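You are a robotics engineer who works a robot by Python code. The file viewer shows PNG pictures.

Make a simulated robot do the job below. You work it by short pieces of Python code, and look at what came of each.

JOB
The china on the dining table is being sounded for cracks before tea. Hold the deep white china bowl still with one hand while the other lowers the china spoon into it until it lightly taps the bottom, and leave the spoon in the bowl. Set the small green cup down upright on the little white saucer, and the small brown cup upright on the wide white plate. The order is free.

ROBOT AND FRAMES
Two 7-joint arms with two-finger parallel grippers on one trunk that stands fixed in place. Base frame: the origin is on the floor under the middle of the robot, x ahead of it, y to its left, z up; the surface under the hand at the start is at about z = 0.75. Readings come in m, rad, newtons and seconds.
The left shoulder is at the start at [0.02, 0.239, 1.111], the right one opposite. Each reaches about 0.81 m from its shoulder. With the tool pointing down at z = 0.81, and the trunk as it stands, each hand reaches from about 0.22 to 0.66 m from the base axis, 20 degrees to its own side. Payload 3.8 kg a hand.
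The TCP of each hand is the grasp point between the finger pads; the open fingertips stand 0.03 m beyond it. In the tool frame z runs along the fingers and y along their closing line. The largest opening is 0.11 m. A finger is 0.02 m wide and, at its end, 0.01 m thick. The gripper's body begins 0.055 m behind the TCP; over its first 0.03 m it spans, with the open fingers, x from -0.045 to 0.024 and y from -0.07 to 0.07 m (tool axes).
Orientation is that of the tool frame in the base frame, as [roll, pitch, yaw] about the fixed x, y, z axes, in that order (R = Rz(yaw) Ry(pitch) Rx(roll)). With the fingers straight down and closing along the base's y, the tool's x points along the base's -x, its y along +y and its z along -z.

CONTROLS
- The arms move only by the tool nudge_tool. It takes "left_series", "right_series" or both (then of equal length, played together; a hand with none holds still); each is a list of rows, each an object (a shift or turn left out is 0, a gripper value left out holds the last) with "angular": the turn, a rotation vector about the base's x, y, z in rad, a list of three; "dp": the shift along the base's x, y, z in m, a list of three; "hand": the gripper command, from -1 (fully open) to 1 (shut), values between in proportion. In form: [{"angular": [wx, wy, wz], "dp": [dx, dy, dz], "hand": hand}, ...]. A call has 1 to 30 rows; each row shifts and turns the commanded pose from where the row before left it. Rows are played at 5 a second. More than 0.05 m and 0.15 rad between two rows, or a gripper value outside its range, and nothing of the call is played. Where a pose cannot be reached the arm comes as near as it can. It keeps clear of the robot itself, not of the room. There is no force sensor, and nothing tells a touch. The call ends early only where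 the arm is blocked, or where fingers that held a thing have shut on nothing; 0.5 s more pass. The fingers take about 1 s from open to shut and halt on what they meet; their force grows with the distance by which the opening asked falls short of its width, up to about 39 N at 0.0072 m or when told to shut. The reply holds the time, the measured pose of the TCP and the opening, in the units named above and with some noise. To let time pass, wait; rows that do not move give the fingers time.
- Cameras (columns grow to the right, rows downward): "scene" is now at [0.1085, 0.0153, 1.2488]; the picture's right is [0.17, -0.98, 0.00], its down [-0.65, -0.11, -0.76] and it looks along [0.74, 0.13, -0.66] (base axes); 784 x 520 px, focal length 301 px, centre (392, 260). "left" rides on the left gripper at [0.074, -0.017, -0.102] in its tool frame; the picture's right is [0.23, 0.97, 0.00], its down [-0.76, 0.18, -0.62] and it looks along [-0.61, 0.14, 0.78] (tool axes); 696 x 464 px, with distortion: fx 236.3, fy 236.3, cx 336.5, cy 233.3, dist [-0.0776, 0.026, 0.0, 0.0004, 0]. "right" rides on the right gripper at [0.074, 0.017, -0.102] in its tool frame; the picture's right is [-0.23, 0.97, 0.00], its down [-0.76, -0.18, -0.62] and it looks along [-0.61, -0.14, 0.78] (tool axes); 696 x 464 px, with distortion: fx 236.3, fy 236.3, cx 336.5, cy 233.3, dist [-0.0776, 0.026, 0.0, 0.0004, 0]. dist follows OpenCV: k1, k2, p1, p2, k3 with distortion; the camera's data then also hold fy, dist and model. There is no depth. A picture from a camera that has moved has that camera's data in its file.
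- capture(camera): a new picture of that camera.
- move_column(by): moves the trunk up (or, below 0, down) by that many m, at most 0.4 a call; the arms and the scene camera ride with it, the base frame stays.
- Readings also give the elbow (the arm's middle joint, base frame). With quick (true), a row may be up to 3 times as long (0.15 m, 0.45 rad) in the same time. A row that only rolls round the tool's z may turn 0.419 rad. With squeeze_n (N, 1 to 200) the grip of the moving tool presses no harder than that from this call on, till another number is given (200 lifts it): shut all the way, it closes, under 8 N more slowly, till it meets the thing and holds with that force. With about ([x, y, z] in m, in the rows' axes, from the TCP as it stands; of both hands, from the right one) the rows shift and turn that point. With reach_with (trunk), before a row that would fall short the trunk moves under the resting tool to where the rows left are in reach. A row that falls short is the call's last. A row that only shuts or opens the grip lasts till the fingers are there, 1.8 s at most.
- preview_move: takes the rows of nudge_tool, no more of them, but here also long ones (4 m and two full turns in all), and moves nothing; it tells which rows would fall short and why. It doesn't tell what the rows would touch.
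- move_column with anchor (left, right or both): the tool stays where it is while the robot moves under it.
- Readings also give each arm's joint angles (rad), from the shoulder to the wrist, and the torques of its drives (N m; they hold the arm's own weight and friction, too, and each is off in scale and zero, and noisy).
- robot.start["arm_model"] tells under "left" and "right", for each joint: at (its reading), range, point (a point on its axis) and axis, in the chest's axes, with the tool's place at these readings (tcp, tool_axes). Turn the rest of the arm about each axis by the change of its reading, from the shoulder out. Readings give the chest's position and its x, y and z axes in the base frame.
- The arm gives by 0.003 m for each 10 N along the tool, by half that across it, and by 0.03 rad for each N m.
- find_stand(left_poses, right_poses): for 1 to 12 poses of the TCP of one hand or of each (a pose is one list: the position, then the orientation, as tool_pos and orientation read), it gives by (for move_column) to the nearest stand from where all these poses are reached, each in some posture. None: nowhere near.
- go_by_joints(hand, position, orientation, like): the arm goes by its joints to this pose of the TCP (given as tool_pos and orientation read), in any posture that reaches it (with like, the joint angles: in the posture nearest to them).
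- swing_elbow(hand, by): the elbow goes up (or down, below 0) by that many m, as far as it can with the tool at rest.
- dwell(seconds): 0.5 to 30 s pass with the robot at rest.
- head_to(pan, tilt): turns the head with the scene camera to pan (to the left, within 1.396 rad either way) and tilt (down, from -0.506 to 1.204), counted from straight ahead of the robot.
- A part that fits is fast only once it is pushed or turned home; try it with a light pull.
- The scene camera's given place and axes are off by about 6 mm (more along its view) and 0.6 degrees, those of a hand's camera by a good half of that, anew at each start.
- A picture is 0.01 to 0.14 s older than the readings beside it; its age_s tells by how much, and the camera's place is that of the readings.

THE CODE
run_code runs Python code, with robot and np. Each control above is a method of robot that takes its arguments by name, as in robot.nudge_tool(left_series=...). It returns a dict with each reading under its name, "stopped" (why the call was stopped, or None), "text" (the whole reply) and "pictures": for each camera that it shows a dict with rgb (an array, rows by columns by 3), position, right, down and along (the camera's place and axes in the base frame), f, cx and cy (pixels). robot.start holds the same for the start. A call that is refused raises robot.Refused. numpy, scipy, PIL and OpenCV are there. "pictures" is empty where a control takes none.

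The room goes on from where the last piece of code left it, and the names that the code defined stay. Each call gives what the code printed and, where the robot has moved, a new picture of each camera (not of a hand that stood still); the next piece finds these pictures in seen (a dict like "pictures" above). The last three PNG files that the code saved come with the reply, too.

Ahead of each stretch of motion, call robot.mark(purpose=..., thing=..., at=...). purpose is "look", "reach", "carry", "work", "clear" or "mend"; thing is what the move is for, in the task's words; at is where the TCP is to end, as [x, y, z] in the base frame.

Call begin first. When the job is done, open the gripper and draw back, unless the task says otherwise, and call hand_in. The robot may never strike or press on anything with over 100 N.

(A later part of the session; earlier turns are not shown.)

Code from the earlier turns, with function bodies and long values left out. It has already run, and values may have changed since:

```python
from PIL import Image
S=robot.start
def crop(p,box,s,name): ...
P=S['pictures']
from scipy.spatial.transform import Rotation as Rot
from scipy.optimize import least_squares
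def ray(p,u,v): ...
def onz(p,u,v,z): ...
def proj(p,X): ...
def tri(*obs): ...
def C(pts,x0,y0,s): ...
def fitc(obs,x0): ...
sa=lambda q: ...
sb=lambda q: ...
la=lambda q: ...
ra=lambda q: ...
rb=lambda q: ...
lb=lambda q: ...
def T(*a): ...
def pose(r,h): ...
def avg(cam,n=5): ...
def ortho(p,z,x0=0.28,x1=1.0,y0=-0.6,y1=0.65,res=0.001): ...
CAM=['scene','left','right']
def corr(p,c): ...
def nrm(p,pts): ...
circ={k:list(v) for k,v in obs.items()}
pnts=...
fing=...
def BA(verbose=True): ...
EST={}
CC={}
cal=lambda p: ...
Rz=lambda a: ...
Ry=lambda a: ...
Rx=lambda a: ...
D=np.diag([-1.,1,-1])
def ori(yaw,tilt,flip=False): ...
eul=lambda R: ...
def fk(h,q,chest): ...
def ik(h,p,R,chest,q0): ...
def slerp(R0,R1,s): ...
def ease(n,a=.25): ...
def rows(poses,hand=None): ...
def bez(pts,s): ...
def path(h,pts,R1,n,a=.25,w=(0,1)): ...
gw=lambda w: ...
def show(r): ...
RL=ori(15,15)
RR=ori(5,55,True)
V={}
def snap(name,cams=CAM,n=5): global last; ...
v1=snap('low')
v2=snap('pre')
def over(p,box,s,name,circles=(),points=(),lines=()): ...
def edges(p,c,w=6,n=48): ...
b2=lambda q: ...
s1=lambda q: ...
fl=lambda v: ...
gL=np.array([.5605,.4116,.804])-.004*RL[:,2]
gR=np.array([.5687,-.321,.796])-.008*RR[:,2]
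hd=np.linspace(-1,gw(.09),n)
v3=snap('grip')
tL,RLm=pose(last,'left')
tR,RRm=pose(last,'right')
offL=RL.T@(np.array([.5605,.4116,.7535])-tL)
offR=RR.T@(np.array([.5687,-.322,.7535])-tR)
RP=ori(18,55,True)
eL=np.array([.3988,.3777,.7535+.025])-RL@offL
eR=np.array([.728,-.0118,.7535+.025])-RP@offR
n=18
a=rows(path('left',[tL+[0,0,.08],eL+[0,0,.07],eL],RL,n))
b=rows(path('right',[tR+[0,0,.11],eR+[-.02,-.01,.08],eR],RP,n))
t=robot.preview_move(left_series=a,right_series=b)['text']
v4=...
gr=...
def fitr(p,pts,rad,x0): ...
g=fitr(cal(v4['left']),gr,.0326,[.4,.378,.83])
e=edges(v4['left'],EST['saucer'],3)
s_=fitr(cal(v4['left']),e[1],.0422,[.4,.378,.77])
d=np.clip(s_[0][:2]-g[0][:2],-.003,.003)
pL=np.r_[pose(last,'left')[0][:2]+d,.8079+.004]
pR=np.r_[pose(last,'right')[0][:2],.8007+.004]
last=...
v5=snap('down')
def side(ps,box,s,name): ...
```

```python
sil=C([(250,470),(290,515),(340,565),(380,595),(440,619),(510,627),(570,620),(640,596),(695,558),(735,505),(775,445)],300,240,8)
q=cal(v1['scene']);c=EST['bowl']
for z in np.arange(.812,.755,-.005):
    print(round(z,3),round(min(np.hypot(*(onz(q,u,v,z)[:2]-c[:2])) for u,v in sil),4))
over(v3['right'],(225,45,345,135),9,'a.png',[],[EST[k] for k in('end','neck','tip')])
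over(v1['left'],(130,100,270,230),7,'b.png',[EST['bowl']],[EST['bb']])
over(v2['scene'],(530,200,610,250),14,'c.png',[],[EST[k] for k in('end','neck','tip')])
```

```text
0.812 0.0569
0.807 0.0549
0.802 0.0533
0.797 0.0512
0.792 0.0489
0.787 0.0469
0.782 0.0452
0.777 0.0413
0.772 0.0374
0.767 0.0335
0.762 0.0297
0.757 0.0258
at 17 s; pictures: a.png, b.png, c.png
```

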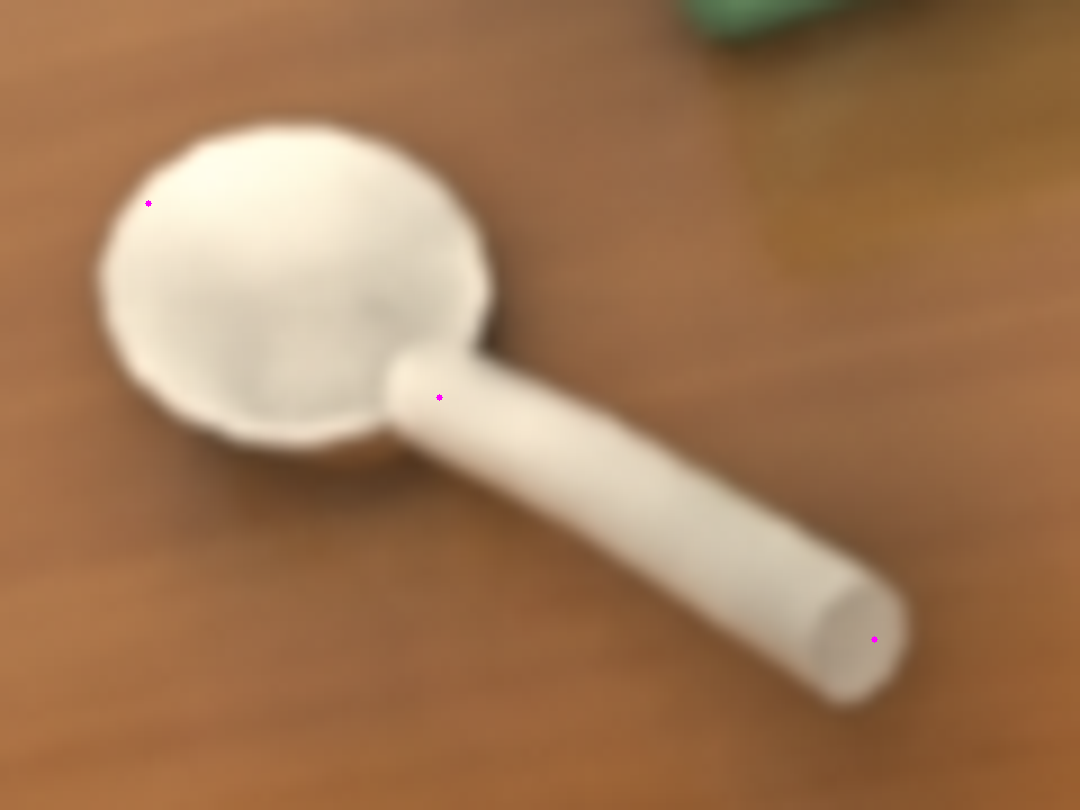

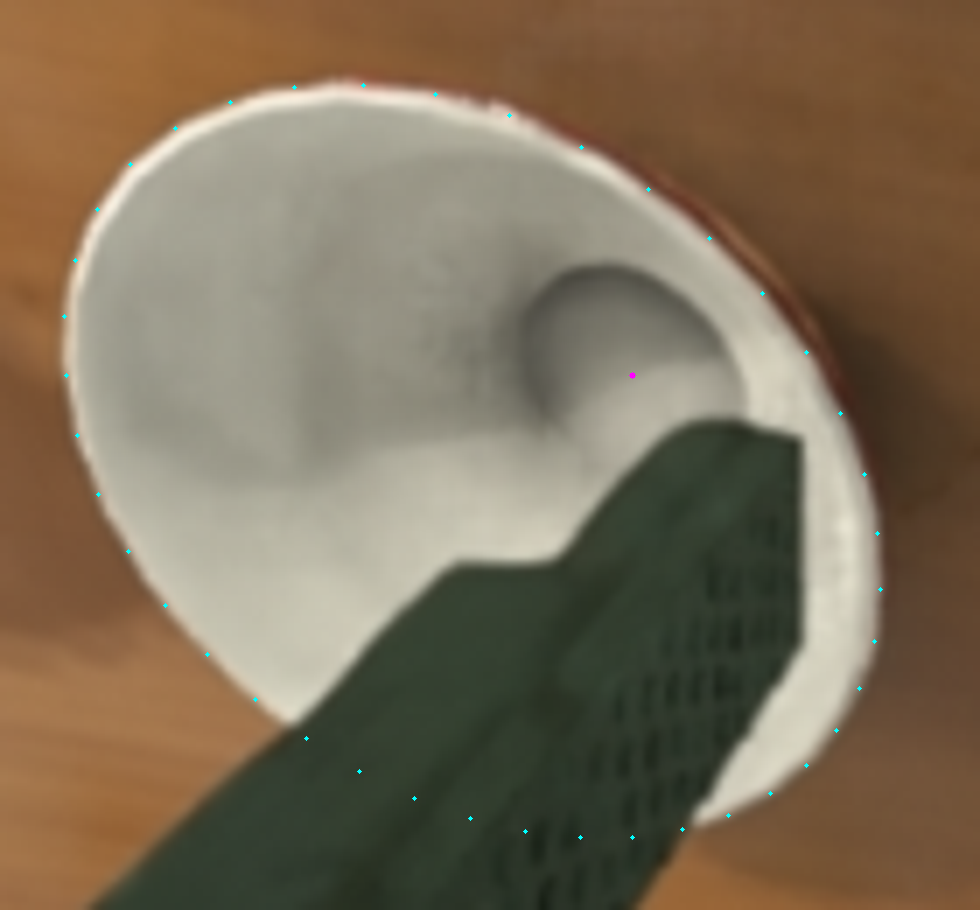

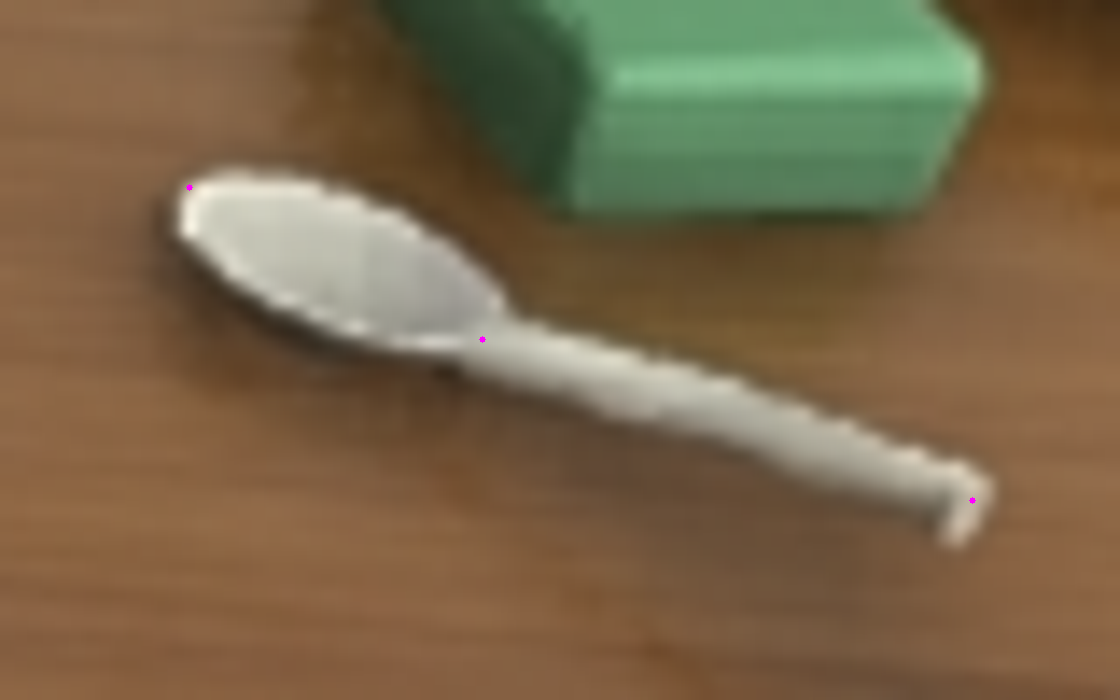

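```python
robot.mark(purpose='clear',thing='small green cup and small brown cup',at=[0.685,-0.025,0.862])
o=gw(.092)
upL=-RL[:,2]*.065;upR=np.array([-.035,-.0114,.055]);w=[.1,.22,.28,.25,.15]
a=[{'dp':[0.0005,0,-.002]},{},{'hand':gw(.072)},{'hand':gw(.082)},{'hand':o}]+[{'dp':fl(upL*k)} for k in w]
b=[{},{},{'hand':gw(.072)},{'hand':gw(.082)},{'hand':o}]+[{'dp':fl(upR*k)} for k in w]
a=a[:2]+a[4:];b=b[:2]+b[4:]
last=robot.nudge_tool(left_series=a,right_series=b);show(last)
v6=snap('rel')
sd_=EST['tip']-EST['end'];syaw=np.degrees(np.arctan2(sd_[1],sd_[0]));print(syaw)
RS=ori(syaw,52,True);hdir=(EST['neck']-EST['end']);hdir/=np.linalg.norm(hdir)
gS=EST['end']+.016*hdir-.016*RS[:,2];preS=gS-.04*RS[:,2]+[0,0,.025]
RB=Rx(-22)@D
gB=np.array([.4251,.1195+.0547,.811])-.010*RB[:,2];preB=gB-.05*RB[:,2]
n=14
tL=pose(last,'left')[0];tR=pose(last,'right')[0]
a=rows(path('left',[(tL+preB)/2+[0,0,.02],preB],RB,n),np.linspace(o,gw(.035),n))
b=rows(path('right',[(tR+preS)/2+[-.02,0,.03],preS],RS,n),np.linspace(o,gw(.04),n))
print(preB,preS,gS,robot.preview_move(left_series=a+[{'dp':fl(gB-preB)}],right_series=b+[{'dp':fl(gS-preS)}])['text'])
```

```text
None 19.4 [-0.0003, 0.0001, 1.0104]
left [0.3813, 0.3726, 0.8756] [-3.138, 0.263, -2.885] 0.092 [1.391, 1.381, -1.204, 2.178, 1.429, -1.609, 1.03] [6.03, 2.73, 5.49, -0.59, -0.31, 0.1, -0.06] [0.1082, 0.5484, 1.008]
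right [0.6839, -0.0244, 0.8586] [-3.134, -0.956, 0.31] 0.0921 [1.328, 0.243, -1.286, 1.203, -2.484, 0.92, 0.773] [13.52, -1.1, 7.03, 2.31, -0.39, -0.72, -0.07] [0.3305, -0.2874, 0.9403]
41.550226627009664
[0.4251 0.1967 0.8666] [ 0.637  -0.3253  0.8373] [ 0.6606 -0.3043  0.7876] every row is in reach
at 19 s; pictures: scene, right, left
```

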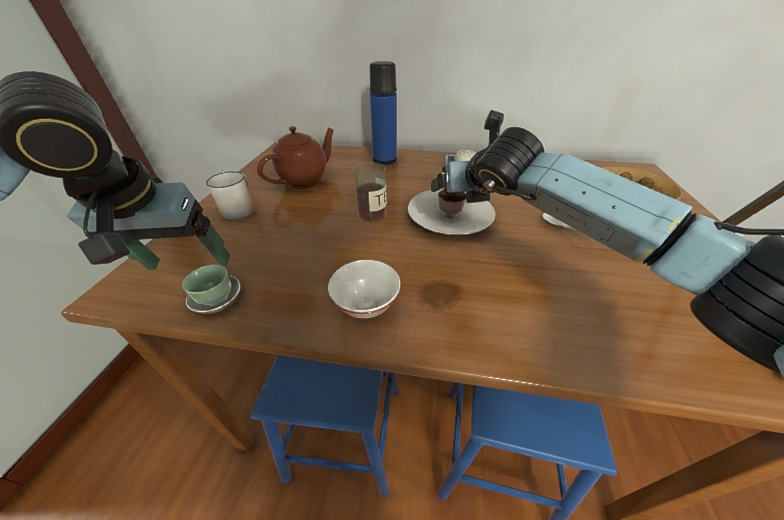

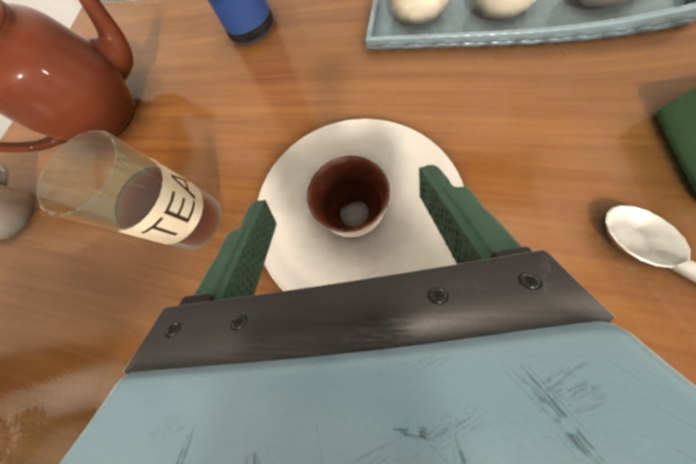

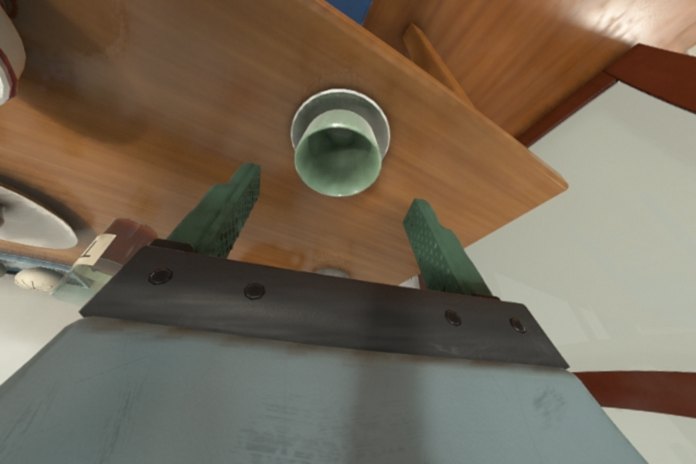

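```python
robot.mark(purpose='reach',thing='china spoon and deep white china bowl',at=fl(preS))
last=robot.nudge_tool(left_series=a,right_series=b);show(last)
v7=snap('pre2')
over(v7['right'],(280,40,420,240),5,'a.png',[],[EST[k] for k in('end','neck','tip')])
over(v7['left'],(190,70,390,260),5,'b.png',[EST['bowl']],[EST['bb']])
over(v6['right'],(590,190,696,295),8,'c.png',[],[EST[k] for k in('end','neck','tip')])
```

```text
None 22.7 [-0.0003, 0.0, 1.0097]
left [0.4263, 0.196, 0.8653] [-2.757, -0.001, -3.138] 0.0473 [1.363, 0.946, -1.204, 1.906, 1.745, -1.484, 0.951] [8.99, 2.19, 5.73, 0.35, 0.24, 0.25, -0.12] [0.2298, 0.4846, 0.9777]
right [0.6391, -0.3263, 0.839] [3.14, -0.914, 0.729] 0.0469 [1.185, 0.894, -1.086, 1.218, -1.361, 0.857, -0.642] [11.39, 1.97, 7.12, 2.15, 0.25, -0.87, -0.1] [0.2355, -0.4731, 0.9398]
at 23 s; pictures: scene, right, left, a.png, b.png, c.png
```

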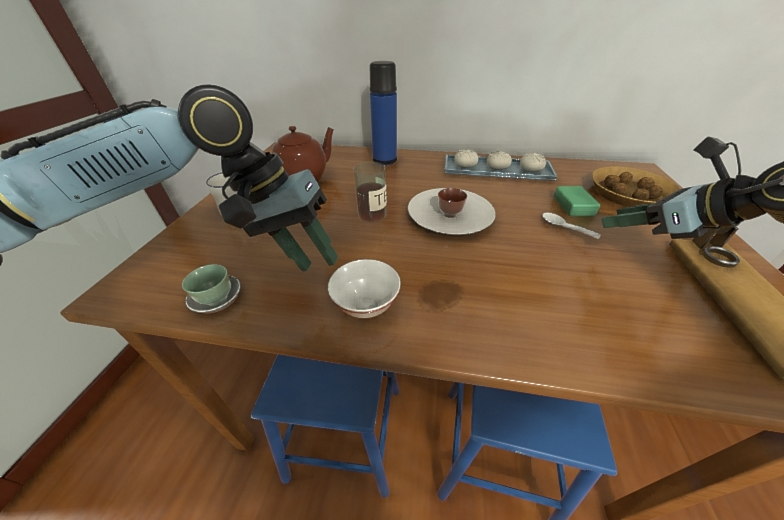

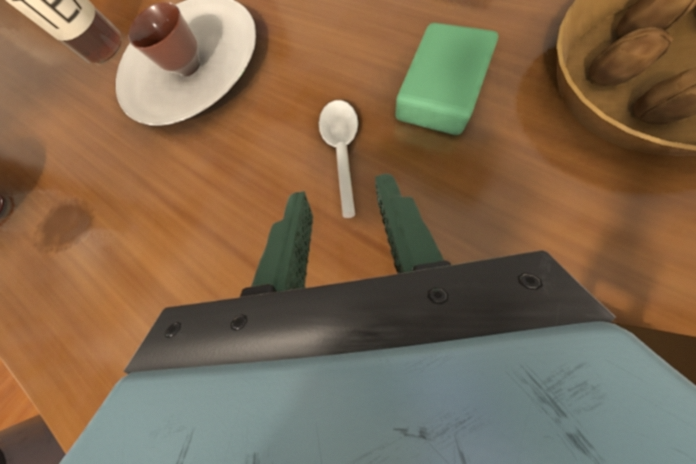

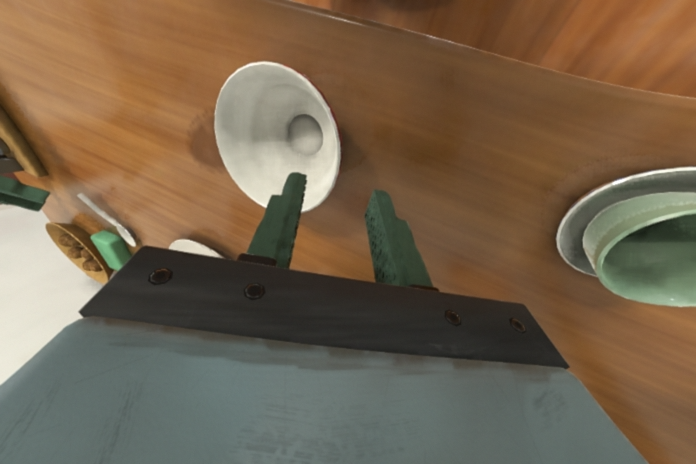

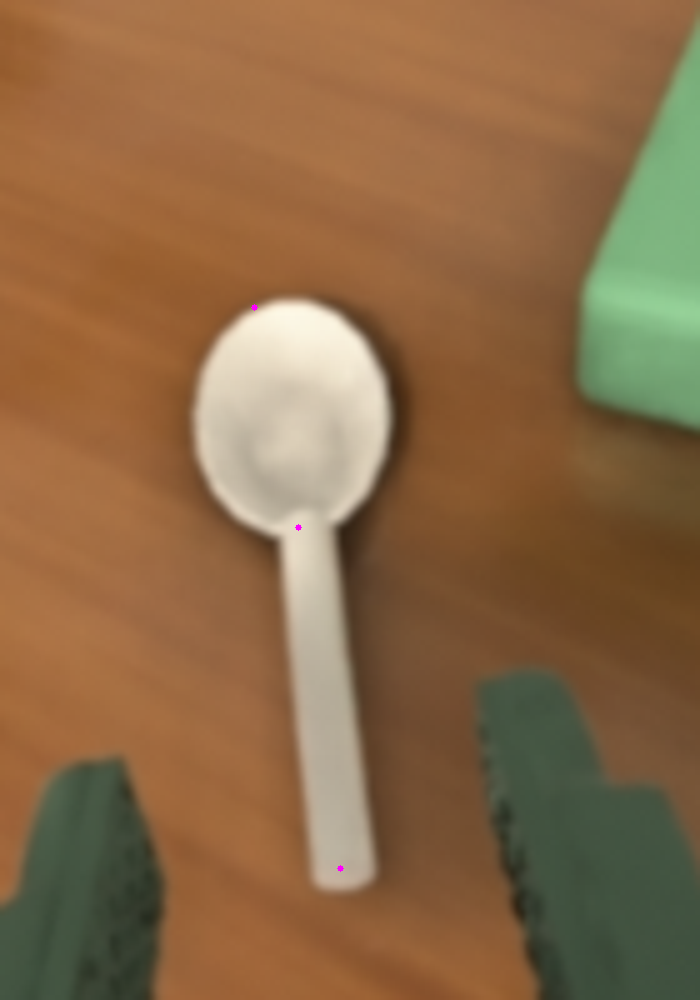

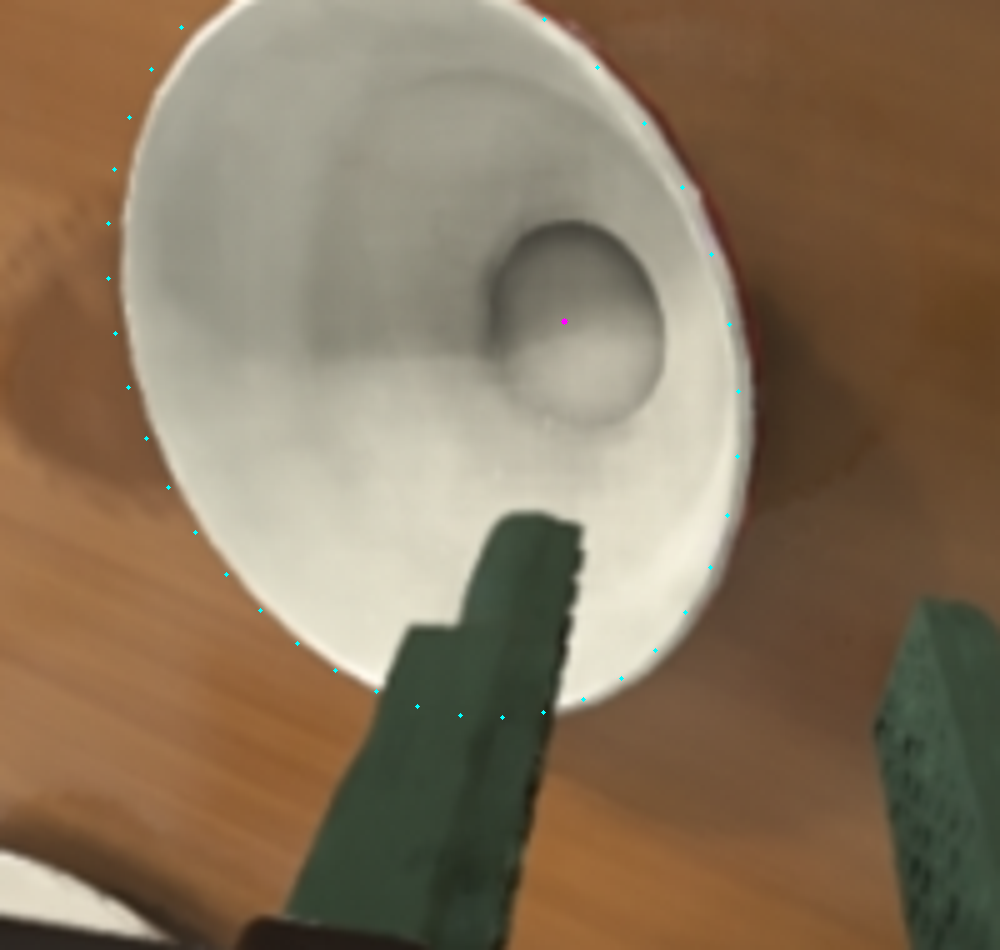

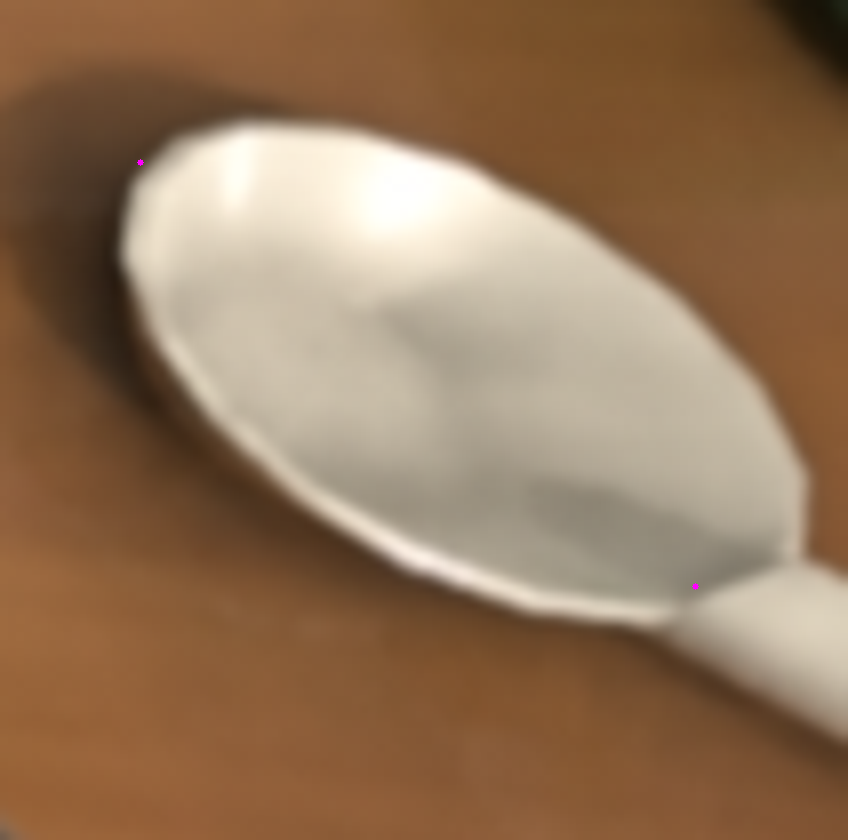

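```python
r7=lambda q:(v7['right'],C(q,280,40,5));r3=lambda q:(v3['right'],C(q,225,45,9));r6=lambda q:(v6['right'],C(q,590,190,8));s2=lambda q:(v2['scene'],C(q,530,200,14))
ell=[r7([(290,298),(235,325),(200,375),(193,420),(210,485),(250,525),(355,505),(385,460),(392,410),(375,355),(335,312)]),
 r3([(97,275),(125,210),(200,145),(300,122),(390,150),(460,210),(494,290),(480,335),(360,437),(290,450),(200,425),(125,360)]),
 r6([(120,250),(135,180),(180,140),(250,120),(350,127),(465,162),(580,222),(680,295),(760,385),(808,480),(640,624),(530,610),(400,565),(300,500),(215,425),(150,335)]),
 b2([(73,200),(100,145),(170,119),(240,142),(277,200),(180,285),(110,265)]),
 s2([(177,215),(200,178),(260,172),(350,190),(440,235),(500,295),(400,352),(300,325),(215,275)]),
 ra([(580,510),(630,473),(680,492),(710,535),(690,562),(655,567),(610,550)]),
 lb([(540,437),(620,468),(690,520),(720,570),(690,588),(610,563),(530,510)])]
pnts.pop('tip');pnts.pop('neck');pnts.pop('bb');pnts.pop('T_stain')
pnts['end']+=[r7([(345,882)]),r3([(858,642)])]
circ['bowl'].append(edges(v7['left'],EST['bowl'],5));circ['saucer']+=[edges(v4['left'],EST['saucer'],3)]
circ['plate']+=[edges(p,EST['plate'],4) for p in(v3['right'],v4['right'],v6['right'],v7['right'])]
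circ['green'].append((v3['left'],gr))
circ['floor']=[(v7['left'],C([(490,310),(510,250),(570,219),(625,245),(657,295),(665,345),(645,400),(590,428),(530,405),(497,360)],190,70,5)),
 (v1['left'],C([(520,345),(545,287),(605,263),(670,282),(725,340),(747,400),(545,420)],130,100,7)),
 la([(255,195),(270,162),(300,151),(335,168),(355,210),(340,243),(310,253),(272,233)]),
 sa([(850,805),(870,772),(905,762),(940,780),(949,805),(930,835),(895,845),(862,832)])]
print({k:[len(e[1]) for e in v] for k,v in circ.items()})
def BA2():
    cn=list(circ);pn=list(pnts);pics={}
    for o in list(circ.values())+list(pnts.values())+[ell]:
        for p,q in o: pics.setdefault(tuple(np.round(p['position'],4)),len(pics))
    x0=list(np.concatenate([CC[k] for k in CAM]))+[EST['table'],.0093,.056,.028]+[.733,-.24,.766,.026,.018,.72,0]
    for k in cn: x0+=list(EST.get(k,[.425,.12,.76,.017]))
    for k in pn: x0+=list(EST[k])
    nx=len(x0);x0+=[0]*6*len(pics)
    N={k:[nrm(p,q) for p,q in circ[k]] for k in cn};NE=[nrm(p,q) for p,q in ell]
    def f(x):
        cc={k:x[6*i:6*i+6] for i,k in enumerate(CAM)};r=[];cache={}
        def cp(p):
            if id(p) not in cache:
                j=nx+6*pics[tuple(np.round(p['position'],4))];cache[id(p)]=corr(p,cc[p['cam']]+x[j:j+6])
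            return cache[id(p)]
        for k in CAM: r+=list(cc[k]/((1 if k=='scene' else .58)*np.array([.004,.004,.007,.007,.007,.007])))
        r+=list(x[nx:]/np.tile([.0008]*3+[.002]*3,len(pics)))
        r+=[(x[18]-.75)/.004,(x[19]-.01)/.001,(x[20]-.0555)/.0015,(x[21]-.03)/.003]
        def conic(c,A,B,os_,Ns):
            nn=np.cross(A,B)
            for (p,q),n in zip(os_,Ns):
                pp=cp(p);d=n@np.array([pp['right'],pp['down'],pp['along']]);o=pp['position']
                X=o+d*(((c-o)@nn)/(d@nn))[:,None]-c;a=np.arctan2(X@B/(B@B),X@A/(A@A))
                g=lambda a:proj(pp,c+np.outer(np.cos(a),A)+np.outer(np.sin(a),B))
                u=g(a);t=g(a+.01)-u;t/=np.linalg.norm(t,axis=1)[:,None];e=np.array(q)-u
                e=e[:,0]*t[:,1]-e[:,1]*t[:,0];r.extend(e/(0.6*np.sqrt(max(1,len(e)/8))))
        M=Rot.from_euler('ZY',x[27:29]).as_matrix();conic(x[22:25],M[:,0]*x[25],M[:,1]*x[26],ell,NE)
        i=29
        for k in cn:
            c=x[i:i+4];i+=4;conic(c[:3],np.array([c[3],0,0]),np.array([0,c[3],0]),circ[k],N[k])
            if k=='bowl':cb=c
            if k=='floor':r+=list((c[:2]-cb[:2])/.0002)
        for k in pn:
            X=x[i:i+3];i+=3
            if k.startswith('T_'): r.append((X[2]-x[18])/.001)
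            for p,q in pnts[k]: r+=list((proj(cp(p),X)[0]-q[0])/.8)
        for p,uv,(t,Rm),sx,sy in fing: r+=list(proj(corr(p,cc[p['cam']]),t+Rm@[sx*x[19],sy*x[20],x[21]])[0]-uv)
        return np.array(r)
    s=least_squares(f,x0,x_scale=.01,loss='soft_l1',max_nfev=12);x=s.x;sd=np.sqrt(np.diag(np.linalg.pinv(s.jac.T@s.jac)))
    for i,k in enumerate(CAM): CC[k]=x[6*i:6*i+6]
    print(CC,x[18:22],sd[18:22]);EST['ell']=x[22:29];print('ell',x[22:29],sd[22:29]);i=29
    for k in cn: EST[k]=x[i:i+4];print(k,EST[k],sd[i:i+4]);i+=4
    for k in pn: EST[k]=x[i:i+3];print(k,EST[k],sd[i:i+3]);i+=3
    print(x[nx:].reshape(-1,6).std(0),s.cost)
BA2()
```

```text
{'bowl': [46, 42, 38, 43, 45, 43], 'saucer': [48, 48, 42, 48, 48, 30], 'green': [9, 8, 14, 13], 'brown': [10, 10, 12, 10], 'plate': [48, 38, 19, 48, 48, 48, 35, 27, 24, 33], 'floor': [10, 7, 8, 8]}
{'scene': array([-0.0034, -0.    ,  0.0013, -0.007 , -0.0025,  0.0084]), 'left': array([ 0.0004,  0.0031,  0.0038,  0.0037, -0.0005,  0.0014]), 'right': array([-0.0068, -0.0001,  0.0019, -0.0009,  0.0099, -0.0022])} [0.75   0.0092 0.056  0.0267] [0.0027 0.0003 0.0004 0.0009]
ell [ 0.7348 -0.2419  0.7654  0.0277  0.0196  0.6945 -0.0077] [0.001  0.0006 0.0014 0.0003 0.0002 0.0228 0.0105]
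bowl [0.4255 0.1196 0.8102 0.0562] [0.0009 0.0006 0.0014 0.0002]
saucer [0.3996 0.3784 0.7716 0.0423] [0.001  0.0009 0.0016 0.0002]
green [0.5611 0.4122 0.804  0.0328] [0.0015 0.0009 0.0019 0.0004]
brown [ 0.5691 -0.321   0.8042  0.0322] [0.001  0.0007 0.0015 0.0002]
plate [ 0.7286 -0.0107  0.7729  0.0999] [0.001  0.0006 0.0014 0.0002]
floor [0.4255 0.1197 0.7561 0.0187] [0.0009 0.0006 0.0015 0.0002]
end [ 0.6577 -0.3062  0.7807] [0.0011 0.0007 0.0015]
T_corner [0.3326 0.6264 0.75  ] [0.0014 0.0037 0.0027]
sp1 [ 0.778  -0.3433  0.7856] [0.0036 0.003  0.0028]
sp2 [ 0.8377 -0.263   0.7971] [0.0116 0.0043 0.009 ]
sp3 [ 0.8678 -0.3284  0.7861] [0.0057 0.0044 0.0036]
lab [0.6635 0.167  0.8375] [0.0025 0.0025 0.0029]
lab2 [0.6645 0.1677 0.7871] [0.0026 0.0025 0.0033]
[0.0006 0.0002 0.0002 0.0003 0.0008 0.0004] 52.43875784428617
at 23 s; pictures: none, as the robot has not moved
```

```python
E=EST['ell'];sd_=E[:3]-EST['end'];syaw=np.degrees(np.arctan2(sd_[1],sd_[0]))
RS=ori(syaw,52,True);hdir=Rz(syaw)@Ry(11)@[1,0,0]
gS=EST['end']+.015*hdir-.014*RS[:,2]
cB=EST['bowl'][:3];gB=cB+[0,.0543,0]-.008*RB[:,2]
n=8;tR=pose(last,'right')[0]
a=rows(path('left',[gB],RB,n),np.linspace(gw(.035),gw(.02),n))+[{'hand':gw(.012)},{'hand':gw(.001)}]
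b=rows(path('right',[gS+[-.006,-.005,.02],gS],RS,n),np.linspace(gw(.04),gw(.03),n))+[{},{'hand':1}]
robot.mark(purpose='reach',thing='china spoon and deep white china bowl',at=fl(gS))
last=robot.nudge_tool(left_series=a,right_series=b,squeeze_n=11);show(last);print(gB,gS)
v8=snap('grip2')
def ellp(E):
    a=np.linspace(0,2*np.pi,40);M=Rot.from_euler('ZY',E[5:7]).as_matrix();return E[:3]+np.outer(np.cos(a),M[:,0]*E[3])+np.outer(np.sin(a),M[:,1]*E[4])
over(v8['right'],(280,40,420,240),5,'a.png',[],[EST['end']],[ellp(E)])
over(v8['left'],(170,50,390,270),4,'b.png',[EST['bowl'],EST['floor']])
over(v8['scene'],(290,230,420,330),7,'c.png',[EST['bowl']])
```

```text
None 27.1 [-0.0003, 0.0001, 1.0102]
left [0.4251, 0.1777, 0.8178] [-2.76, -0.003, 3.136] 0.0024 [1.297, 0.908, -1.274, 1.909, 1.66, -1.388, 0.958] [9.35, 2.07, 5.79, 1.19, 0.26, 0.37, -0.05] [0.2345, 0.4755, 0.9594]
right [0.6597, -0.3025, 0.7852] [3.137, -0.905, 0.7] 0.0097 [1.136, 0.78, -1.114, 1.107, -1.407, 0.764, -0.658] [11.62, 1.82, 6.64, 3.08, 0.33, -0.84, -0.02] [0.2526, -0.4485, 0.9156]
[0.4255 0.1769 0.8176] [ 0.6606 -0.3039  0.7864]
at 27 s; pictures: scene, right, left, a.png, b.png, c.png
```

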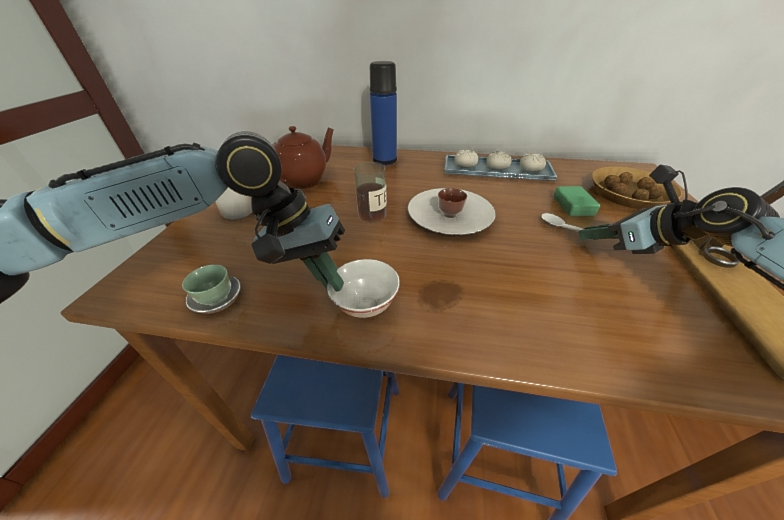

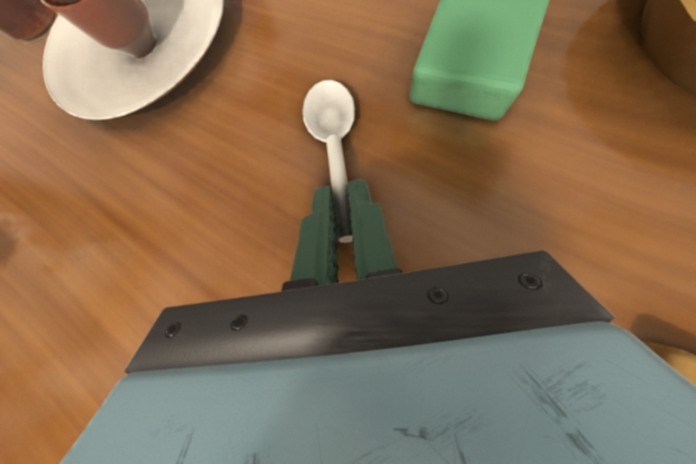

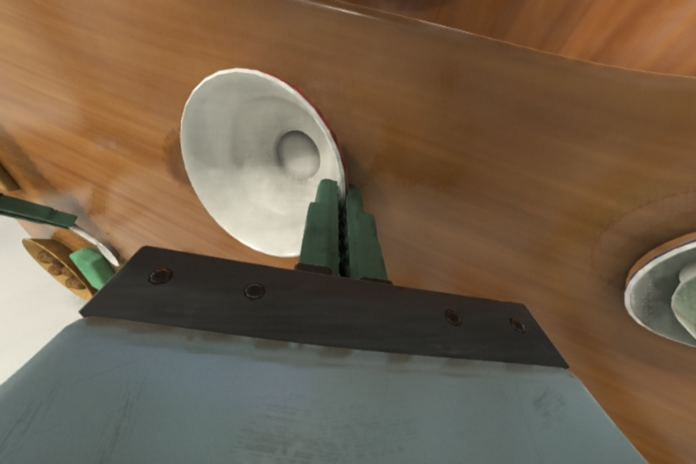

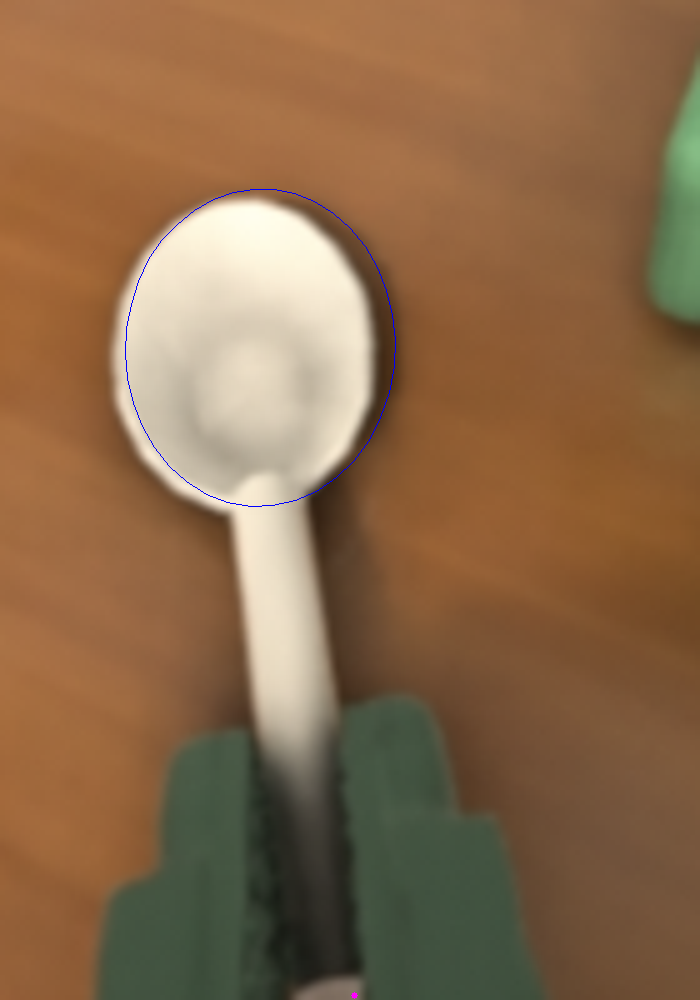

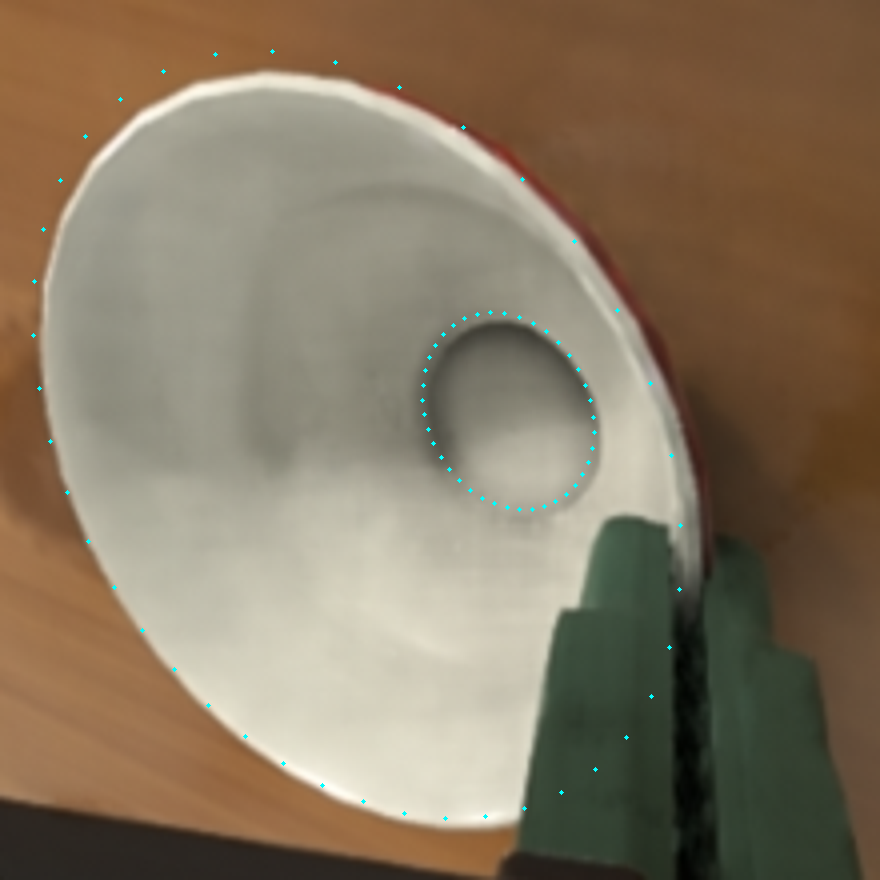

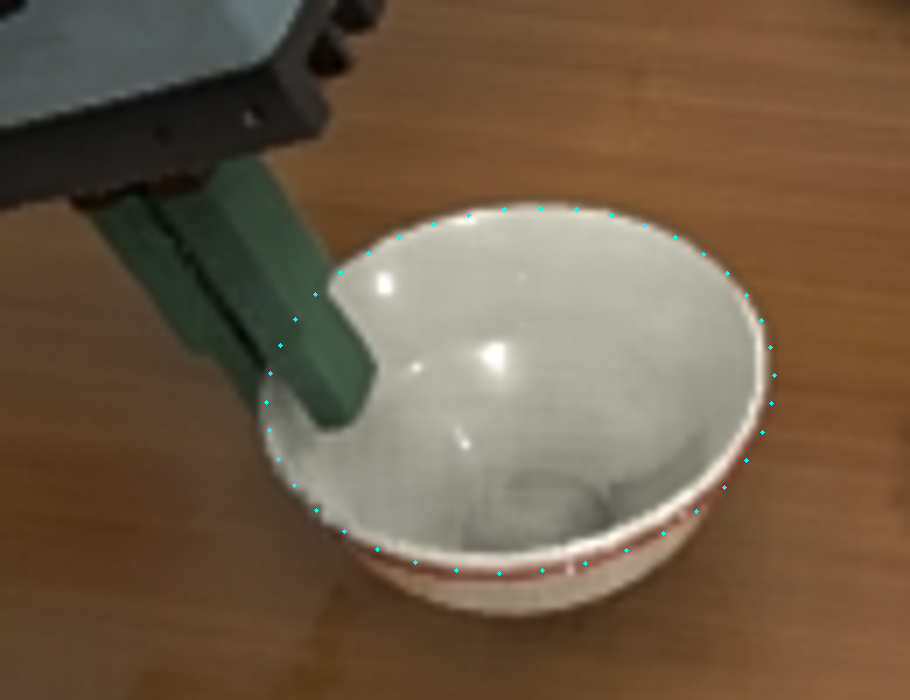

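```python
def conres(p,q,c,A,B):
    pp=cal(p);nn=np.cross(A,B);d=nrm(p,q)@np.array([pp['right'],pp['down'],pp['along']]);o=pp['position']
    X=o+d*(((c-o)@nn)/(d@nn))[:,None]-c;a=np.arctan2(X@B/(B@B),X@A/(A@A))
    g=lambda a:proj(pp,c+np.outer(np.cos(a),A)+np.outer(np.sin(a),B))
    u=g(a);t=g(a+.01)-u;t/=np.linalg.norm(t,axis=1)[:,None];e=np.array(q)-u
    return e[:,0]*t[:,1]-e[:,1]*t[:,0]
def fitbowl(v,flo=None):
    os_=[edges(v['left'],EST['bowl'],7),edges(v['scene'],EST['bowl'],3)]
    def f(x):
        M=Rot.from_rotvec([x[3],x[4],0]).as_matrix();r=[conres(p,q,x[:3],M[:,0]*.0562,M[:,1]*.0562) for p,q in os_ if q]
        if flo: r.append(conres(*flo,x[:3]-M[:,2]*.0541,M[:,0]*.0187,M[:,1]*.0187))
        return np.concatenate(r)
    s=least_squares(f,[*EST['bowl'][:3],0,0],loss='soft_l1',x_scale=.01);x=s.x
    print('rim',x[:3],'tilt',np.degrees(x[3:]),'floor',x[:3]-Rot.from_rotvec([x[3],x[4],0]).as_matrix()[:,2]*.0541,s.fun.std());return x
fitbowl(v7,circ['floor'][0])
bx=fitbowl(v8,(v8['left'],C([(428,400),(448,345),(500,321),(555,345),(590,395),(601,450),(580,500),(530,517),(470,490),(440,450)],170,50,4)))
def toolof(p,h):
    # tool pose from a hand picture's own data
    t0,R0_=pose(S,h);q=P[h];B0=np.c_[q['right'],q['down'],q['along']];B=np.c_[p['right'],p['down'],p['along']]
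    R=Rot.from_matrix(B@B0.T@R0_).as_matrix();return p['position']-R@R0_.T@(q['position']-t0),R
t8,R8=toolof(v8['right'],'right');print(t8,last['right_tool_pos'])
e8=C([(245,198),(180,222),(130,285),(112,360),(125,430),(175,492),(225,513),(320,475),(362,420),(377,350),(357,275),(310,220)],280,40,5)
def f(x):
    M=Rot.from_euler('ZY',[x[2],E[6]]).as_matrix();return np.r_[conres(v8['right'],e8,np.r_[x[:2],E[2]],M[:,0]*E[3],M[:,1]*E[4]),(x[2]-E[5])/.02]
s=least_squares(f,[*E[:2],E[5]]);print(s.x,s.fun.std())
cS=R8.T@(np.r_[s.x[:2],E[2]]-t8);MS=R8.T@Rot.from_euler('ZY',[s.x[2],E[6]]).as_matrix();print(cS,MS)
def lowest(t,R):
    M=R@MS;ax=np.array([.0277,.0196,.0135]);d=M.T@[0,0,-1.];return t+R@cS+M@(ax**2*d)/np.linalg.norm(ax*d)
def box(x,y,z,n=7): return np.array(np.meshgrid(np.linspace(*x,n),np.linspace(*y,n*2),np.linspace(*z,n))).reshape(3,-1).T
def ball(c,r): d=np.random.randn(600,3);return np.array(c)+r*d/np.linalg.norm(d,axis=1)[:,None]
def body(sg): return np.vstack([box((-.024,.024),(-.062,.062),(-.11,-.055)),box((-.047,0),(-.025,.025),(-.11,-.06)),ball((0,0,-.13),.045),ball((0,0,-.19),.065),ball((.085,sg*.019,-.116),.028),box((-.01,.01),(-.022,.022),(-.055,.028))])
from scipy.spatial import cKDTree
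tL,RLm=pose(last,'left');tree=cKDTree(tL+body(-1)@RLm.T)
flo=np.array([.4265,.121,.756])
for yaw in(40,55,70,90):
    R=ori(yaw,12,True);t=flo+Rz(yaw)@[.005,0,0]-lowest(np.zeros(3),R)
    print(yaw,t,[round(tree.query(t+[0,0,dz]+body(1)@R.T)[0].min(),3) for dz in(0,.03,.07)])
```

```text
rim [0.426  0.1206 0.8088] tilt [-0.1209 -0.2461] floor [0.4262 0.1205 0.7547] 0.3226430228363986
rim [0.4273 0.1221 0.8097] tilt [-1.5701 -0.1545] floor [0.4274 0.1206 0.7556] 0.37313444462144735
[ 0.6618 -0.2997  0.7875] [0.6597, -0.3025, 0.7852]
[ 0.7326 -0.2404  0.6884] 0.4221941978234248
[ 0.0396 -0.0003  0.0863] [[ 0.6225  0.0084  0.7826]
 [ 0.0069 -1.      0.0053]
 [ 0.7826  0.0021 -0.6225]]
40 [0.3762 0.0786 0.8527] [np.float64(0.044), np.float64(0.043), np.float64(0.045)]
55 [0.3889 0.0671 0.8527] [np.float64(0.042), np.float64(0.053), np.float64(0.053)]
70 [0.4042 0.0592 0.8527] [np.float64(0.039), np.float64(0.05), np.float64(0.061)]
90 [0.4266 0.0553 0.8527] [np.float64(0.034), np.float64(0.044), np.float64(0.055)]
at 27 s; pictures: none, as the robot has not moved
```

```python
def toolof(p,h):
    Bt=Rot.from_matrix([pose(v['r'],h)[1].T@np.c_[v[h]['right'],v[h]['down'],v[h]['along']] for v in V.values()]).mean().as_matrix()
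    R=Rot.from_matrix(np.c_[p['right'],p['down'],p['along']]@Bt.T).as_matrix()
    return p['position']-R@[.074,.017 if h=='right' else -.017,-.102],R
print(np.array([toolof(v['right'],'right')[0]-pose(v['r'],'right')[0] for v in V.values()]))
t8,R8=toolof(v8['right'],'right')
cS=R8.T@(np.r_[s.x[:2],E[2]]-t8);MS=R8.T@Rot.from_euler('ZY',[s.x[2],E[6]]).as_matrix();print(cS)
flo=np.array([.4272,.1206,.7555]);RT=ori(65,12,True)
tT=flo+Rz(65)@[.005,0,0]-lowest(np.zeros(3),RT);ab=tT+[0,0,.065]
tR=pose(last,'right')[0];n=22
pp_=path('right',[tR+[0,0,.11],ab+[.01,-.04,.06],ab],RT,n,w=(.08,.92))
print(np.array([lowest(*p) for p in pp_]))
b=rows(pp_);t=robot.preview_move(right_series=b+[{'dp':[0,0,-.067]}])['text'];print(t)
if t.startswith('every') and min(lowest(*p)[2] for p in pp_[8:])>.818:
    robot.mark(purpose='carry',thing='china spoon to the deep white china bowl',at=fl(ab))
    last=robot.nudge_tool(right_series=b);show(last);print(ab)
    v9=snap('overbowl')
    def spl(t,R):
        a=np.linspace(0,2*np.pi,40);M=R@MS;c=t+R@cS;h=np.linspace(0,np.pi,20)
        return [c+np.outer(np.cos(a),M[:,0]*.0277)+np.outer(np.sin(a),M[:,1]*.0196),c+np.outer(np.cos(h),M[:,0]*.0277)-np.outer(np.sin(h),M[:,2]*.0135)]
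    l=spl(*toolof(v9['right'],'right'));cb=[[*bx[:3],.0562],[*flo,.0187]]
    over(v9['right'],(240,20,440,250),4,'a.png',cb,[],l);over(v9['left'],(90,30,390,280),4,'b.png',cb,[],l);over(v9['scene'],(300,190,450,330),6,'c.png',cb,[],l)
```

```text
[[ 0.0031  0.0009  0.0007]
 [ 0.0021  0.0013 -0.0008]
 [ 0.0034  0.0017  0.0011]
 [ 0.0016  0.0005 -0.0003]
 [ 0.0025  0.0009 -0.0009]
 [ 0.0022  0.0005 -0.0004]
 [ 0.0018  0.0007 -0.0004]
 [ 0.0029  0.0006 -0.0001]]
[ 0.0421 -0.0024  0.0854]
[[ 0.7295 -0.2411  0.752 ]
 [ 0.7294 -0.2411  0.7538]
 [ 0.7291 -0.2407  0.7592]
 [ 0.7277 -0.2389  0.7681]
 [ 0.7239 -0.2338  0.7797]
 [ 0.7156 -0.222   0.791 ]
 [ 0.7017 -0.2031  0.8039]
 [ 0.6841 -0.1801  0.8156]
 [ 0.6635 -0.1538  0.826 ]
 [ 0.6404 -0.125   0.835 ]
 [ 0.6156 -0.0946  0.8424]
 [ 0.5898 -0.0634  0.8482]
 [ 0.5635 -0.0322  0.8522]
 [ 0.5375 -0.0018  0.8543]
 [ 0.5125  0.0271  0.8543]
 [ 0.4891  0.0535  0.8522]
 [ 0.468   0.0769  0.8478]
 [ 0.4499  0.0963  0.841 ]
 [ 0.4377  0.1088  0.8336]
 [ 0.4325  0.1172  0.8284]
 [ 0.4303  0.1221  0.8243]
 [ 0.4295  0.1244  0.8215]
 [ 0.4293  0.1251  0.8205]]
every row is in reach
None 31.8 [0.0001, 0.0005, 1.0107]
left [0.4251, 0.1778, 0.8178] [-2.76, -0.003, 3.138] 0.0024 [1.295, 0.908, -1.274, 1.909, 1.658, -1.386, 0.958] [9.21, 2.1, 6.0, 0.97, 0.32, 0.36, -0.09] [0.2363, 0.4755, 0.9572]
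right [0.4012, 0.0573, 0.9181] [3.141, -0.212, 1.133] 0.0096 [1.662, 0.183, -1.391, 1.688, -1.539, 1.559, 0.384] [10.84, -0.72, 7.39, 0.46, -0.19, -0.25, -0.03] [0.3436, -0.2691, 1.0486]
[0.4005 0.058  0.9158]
at 32 s; pictures: scene, right, a.png, b.png, c.png
```

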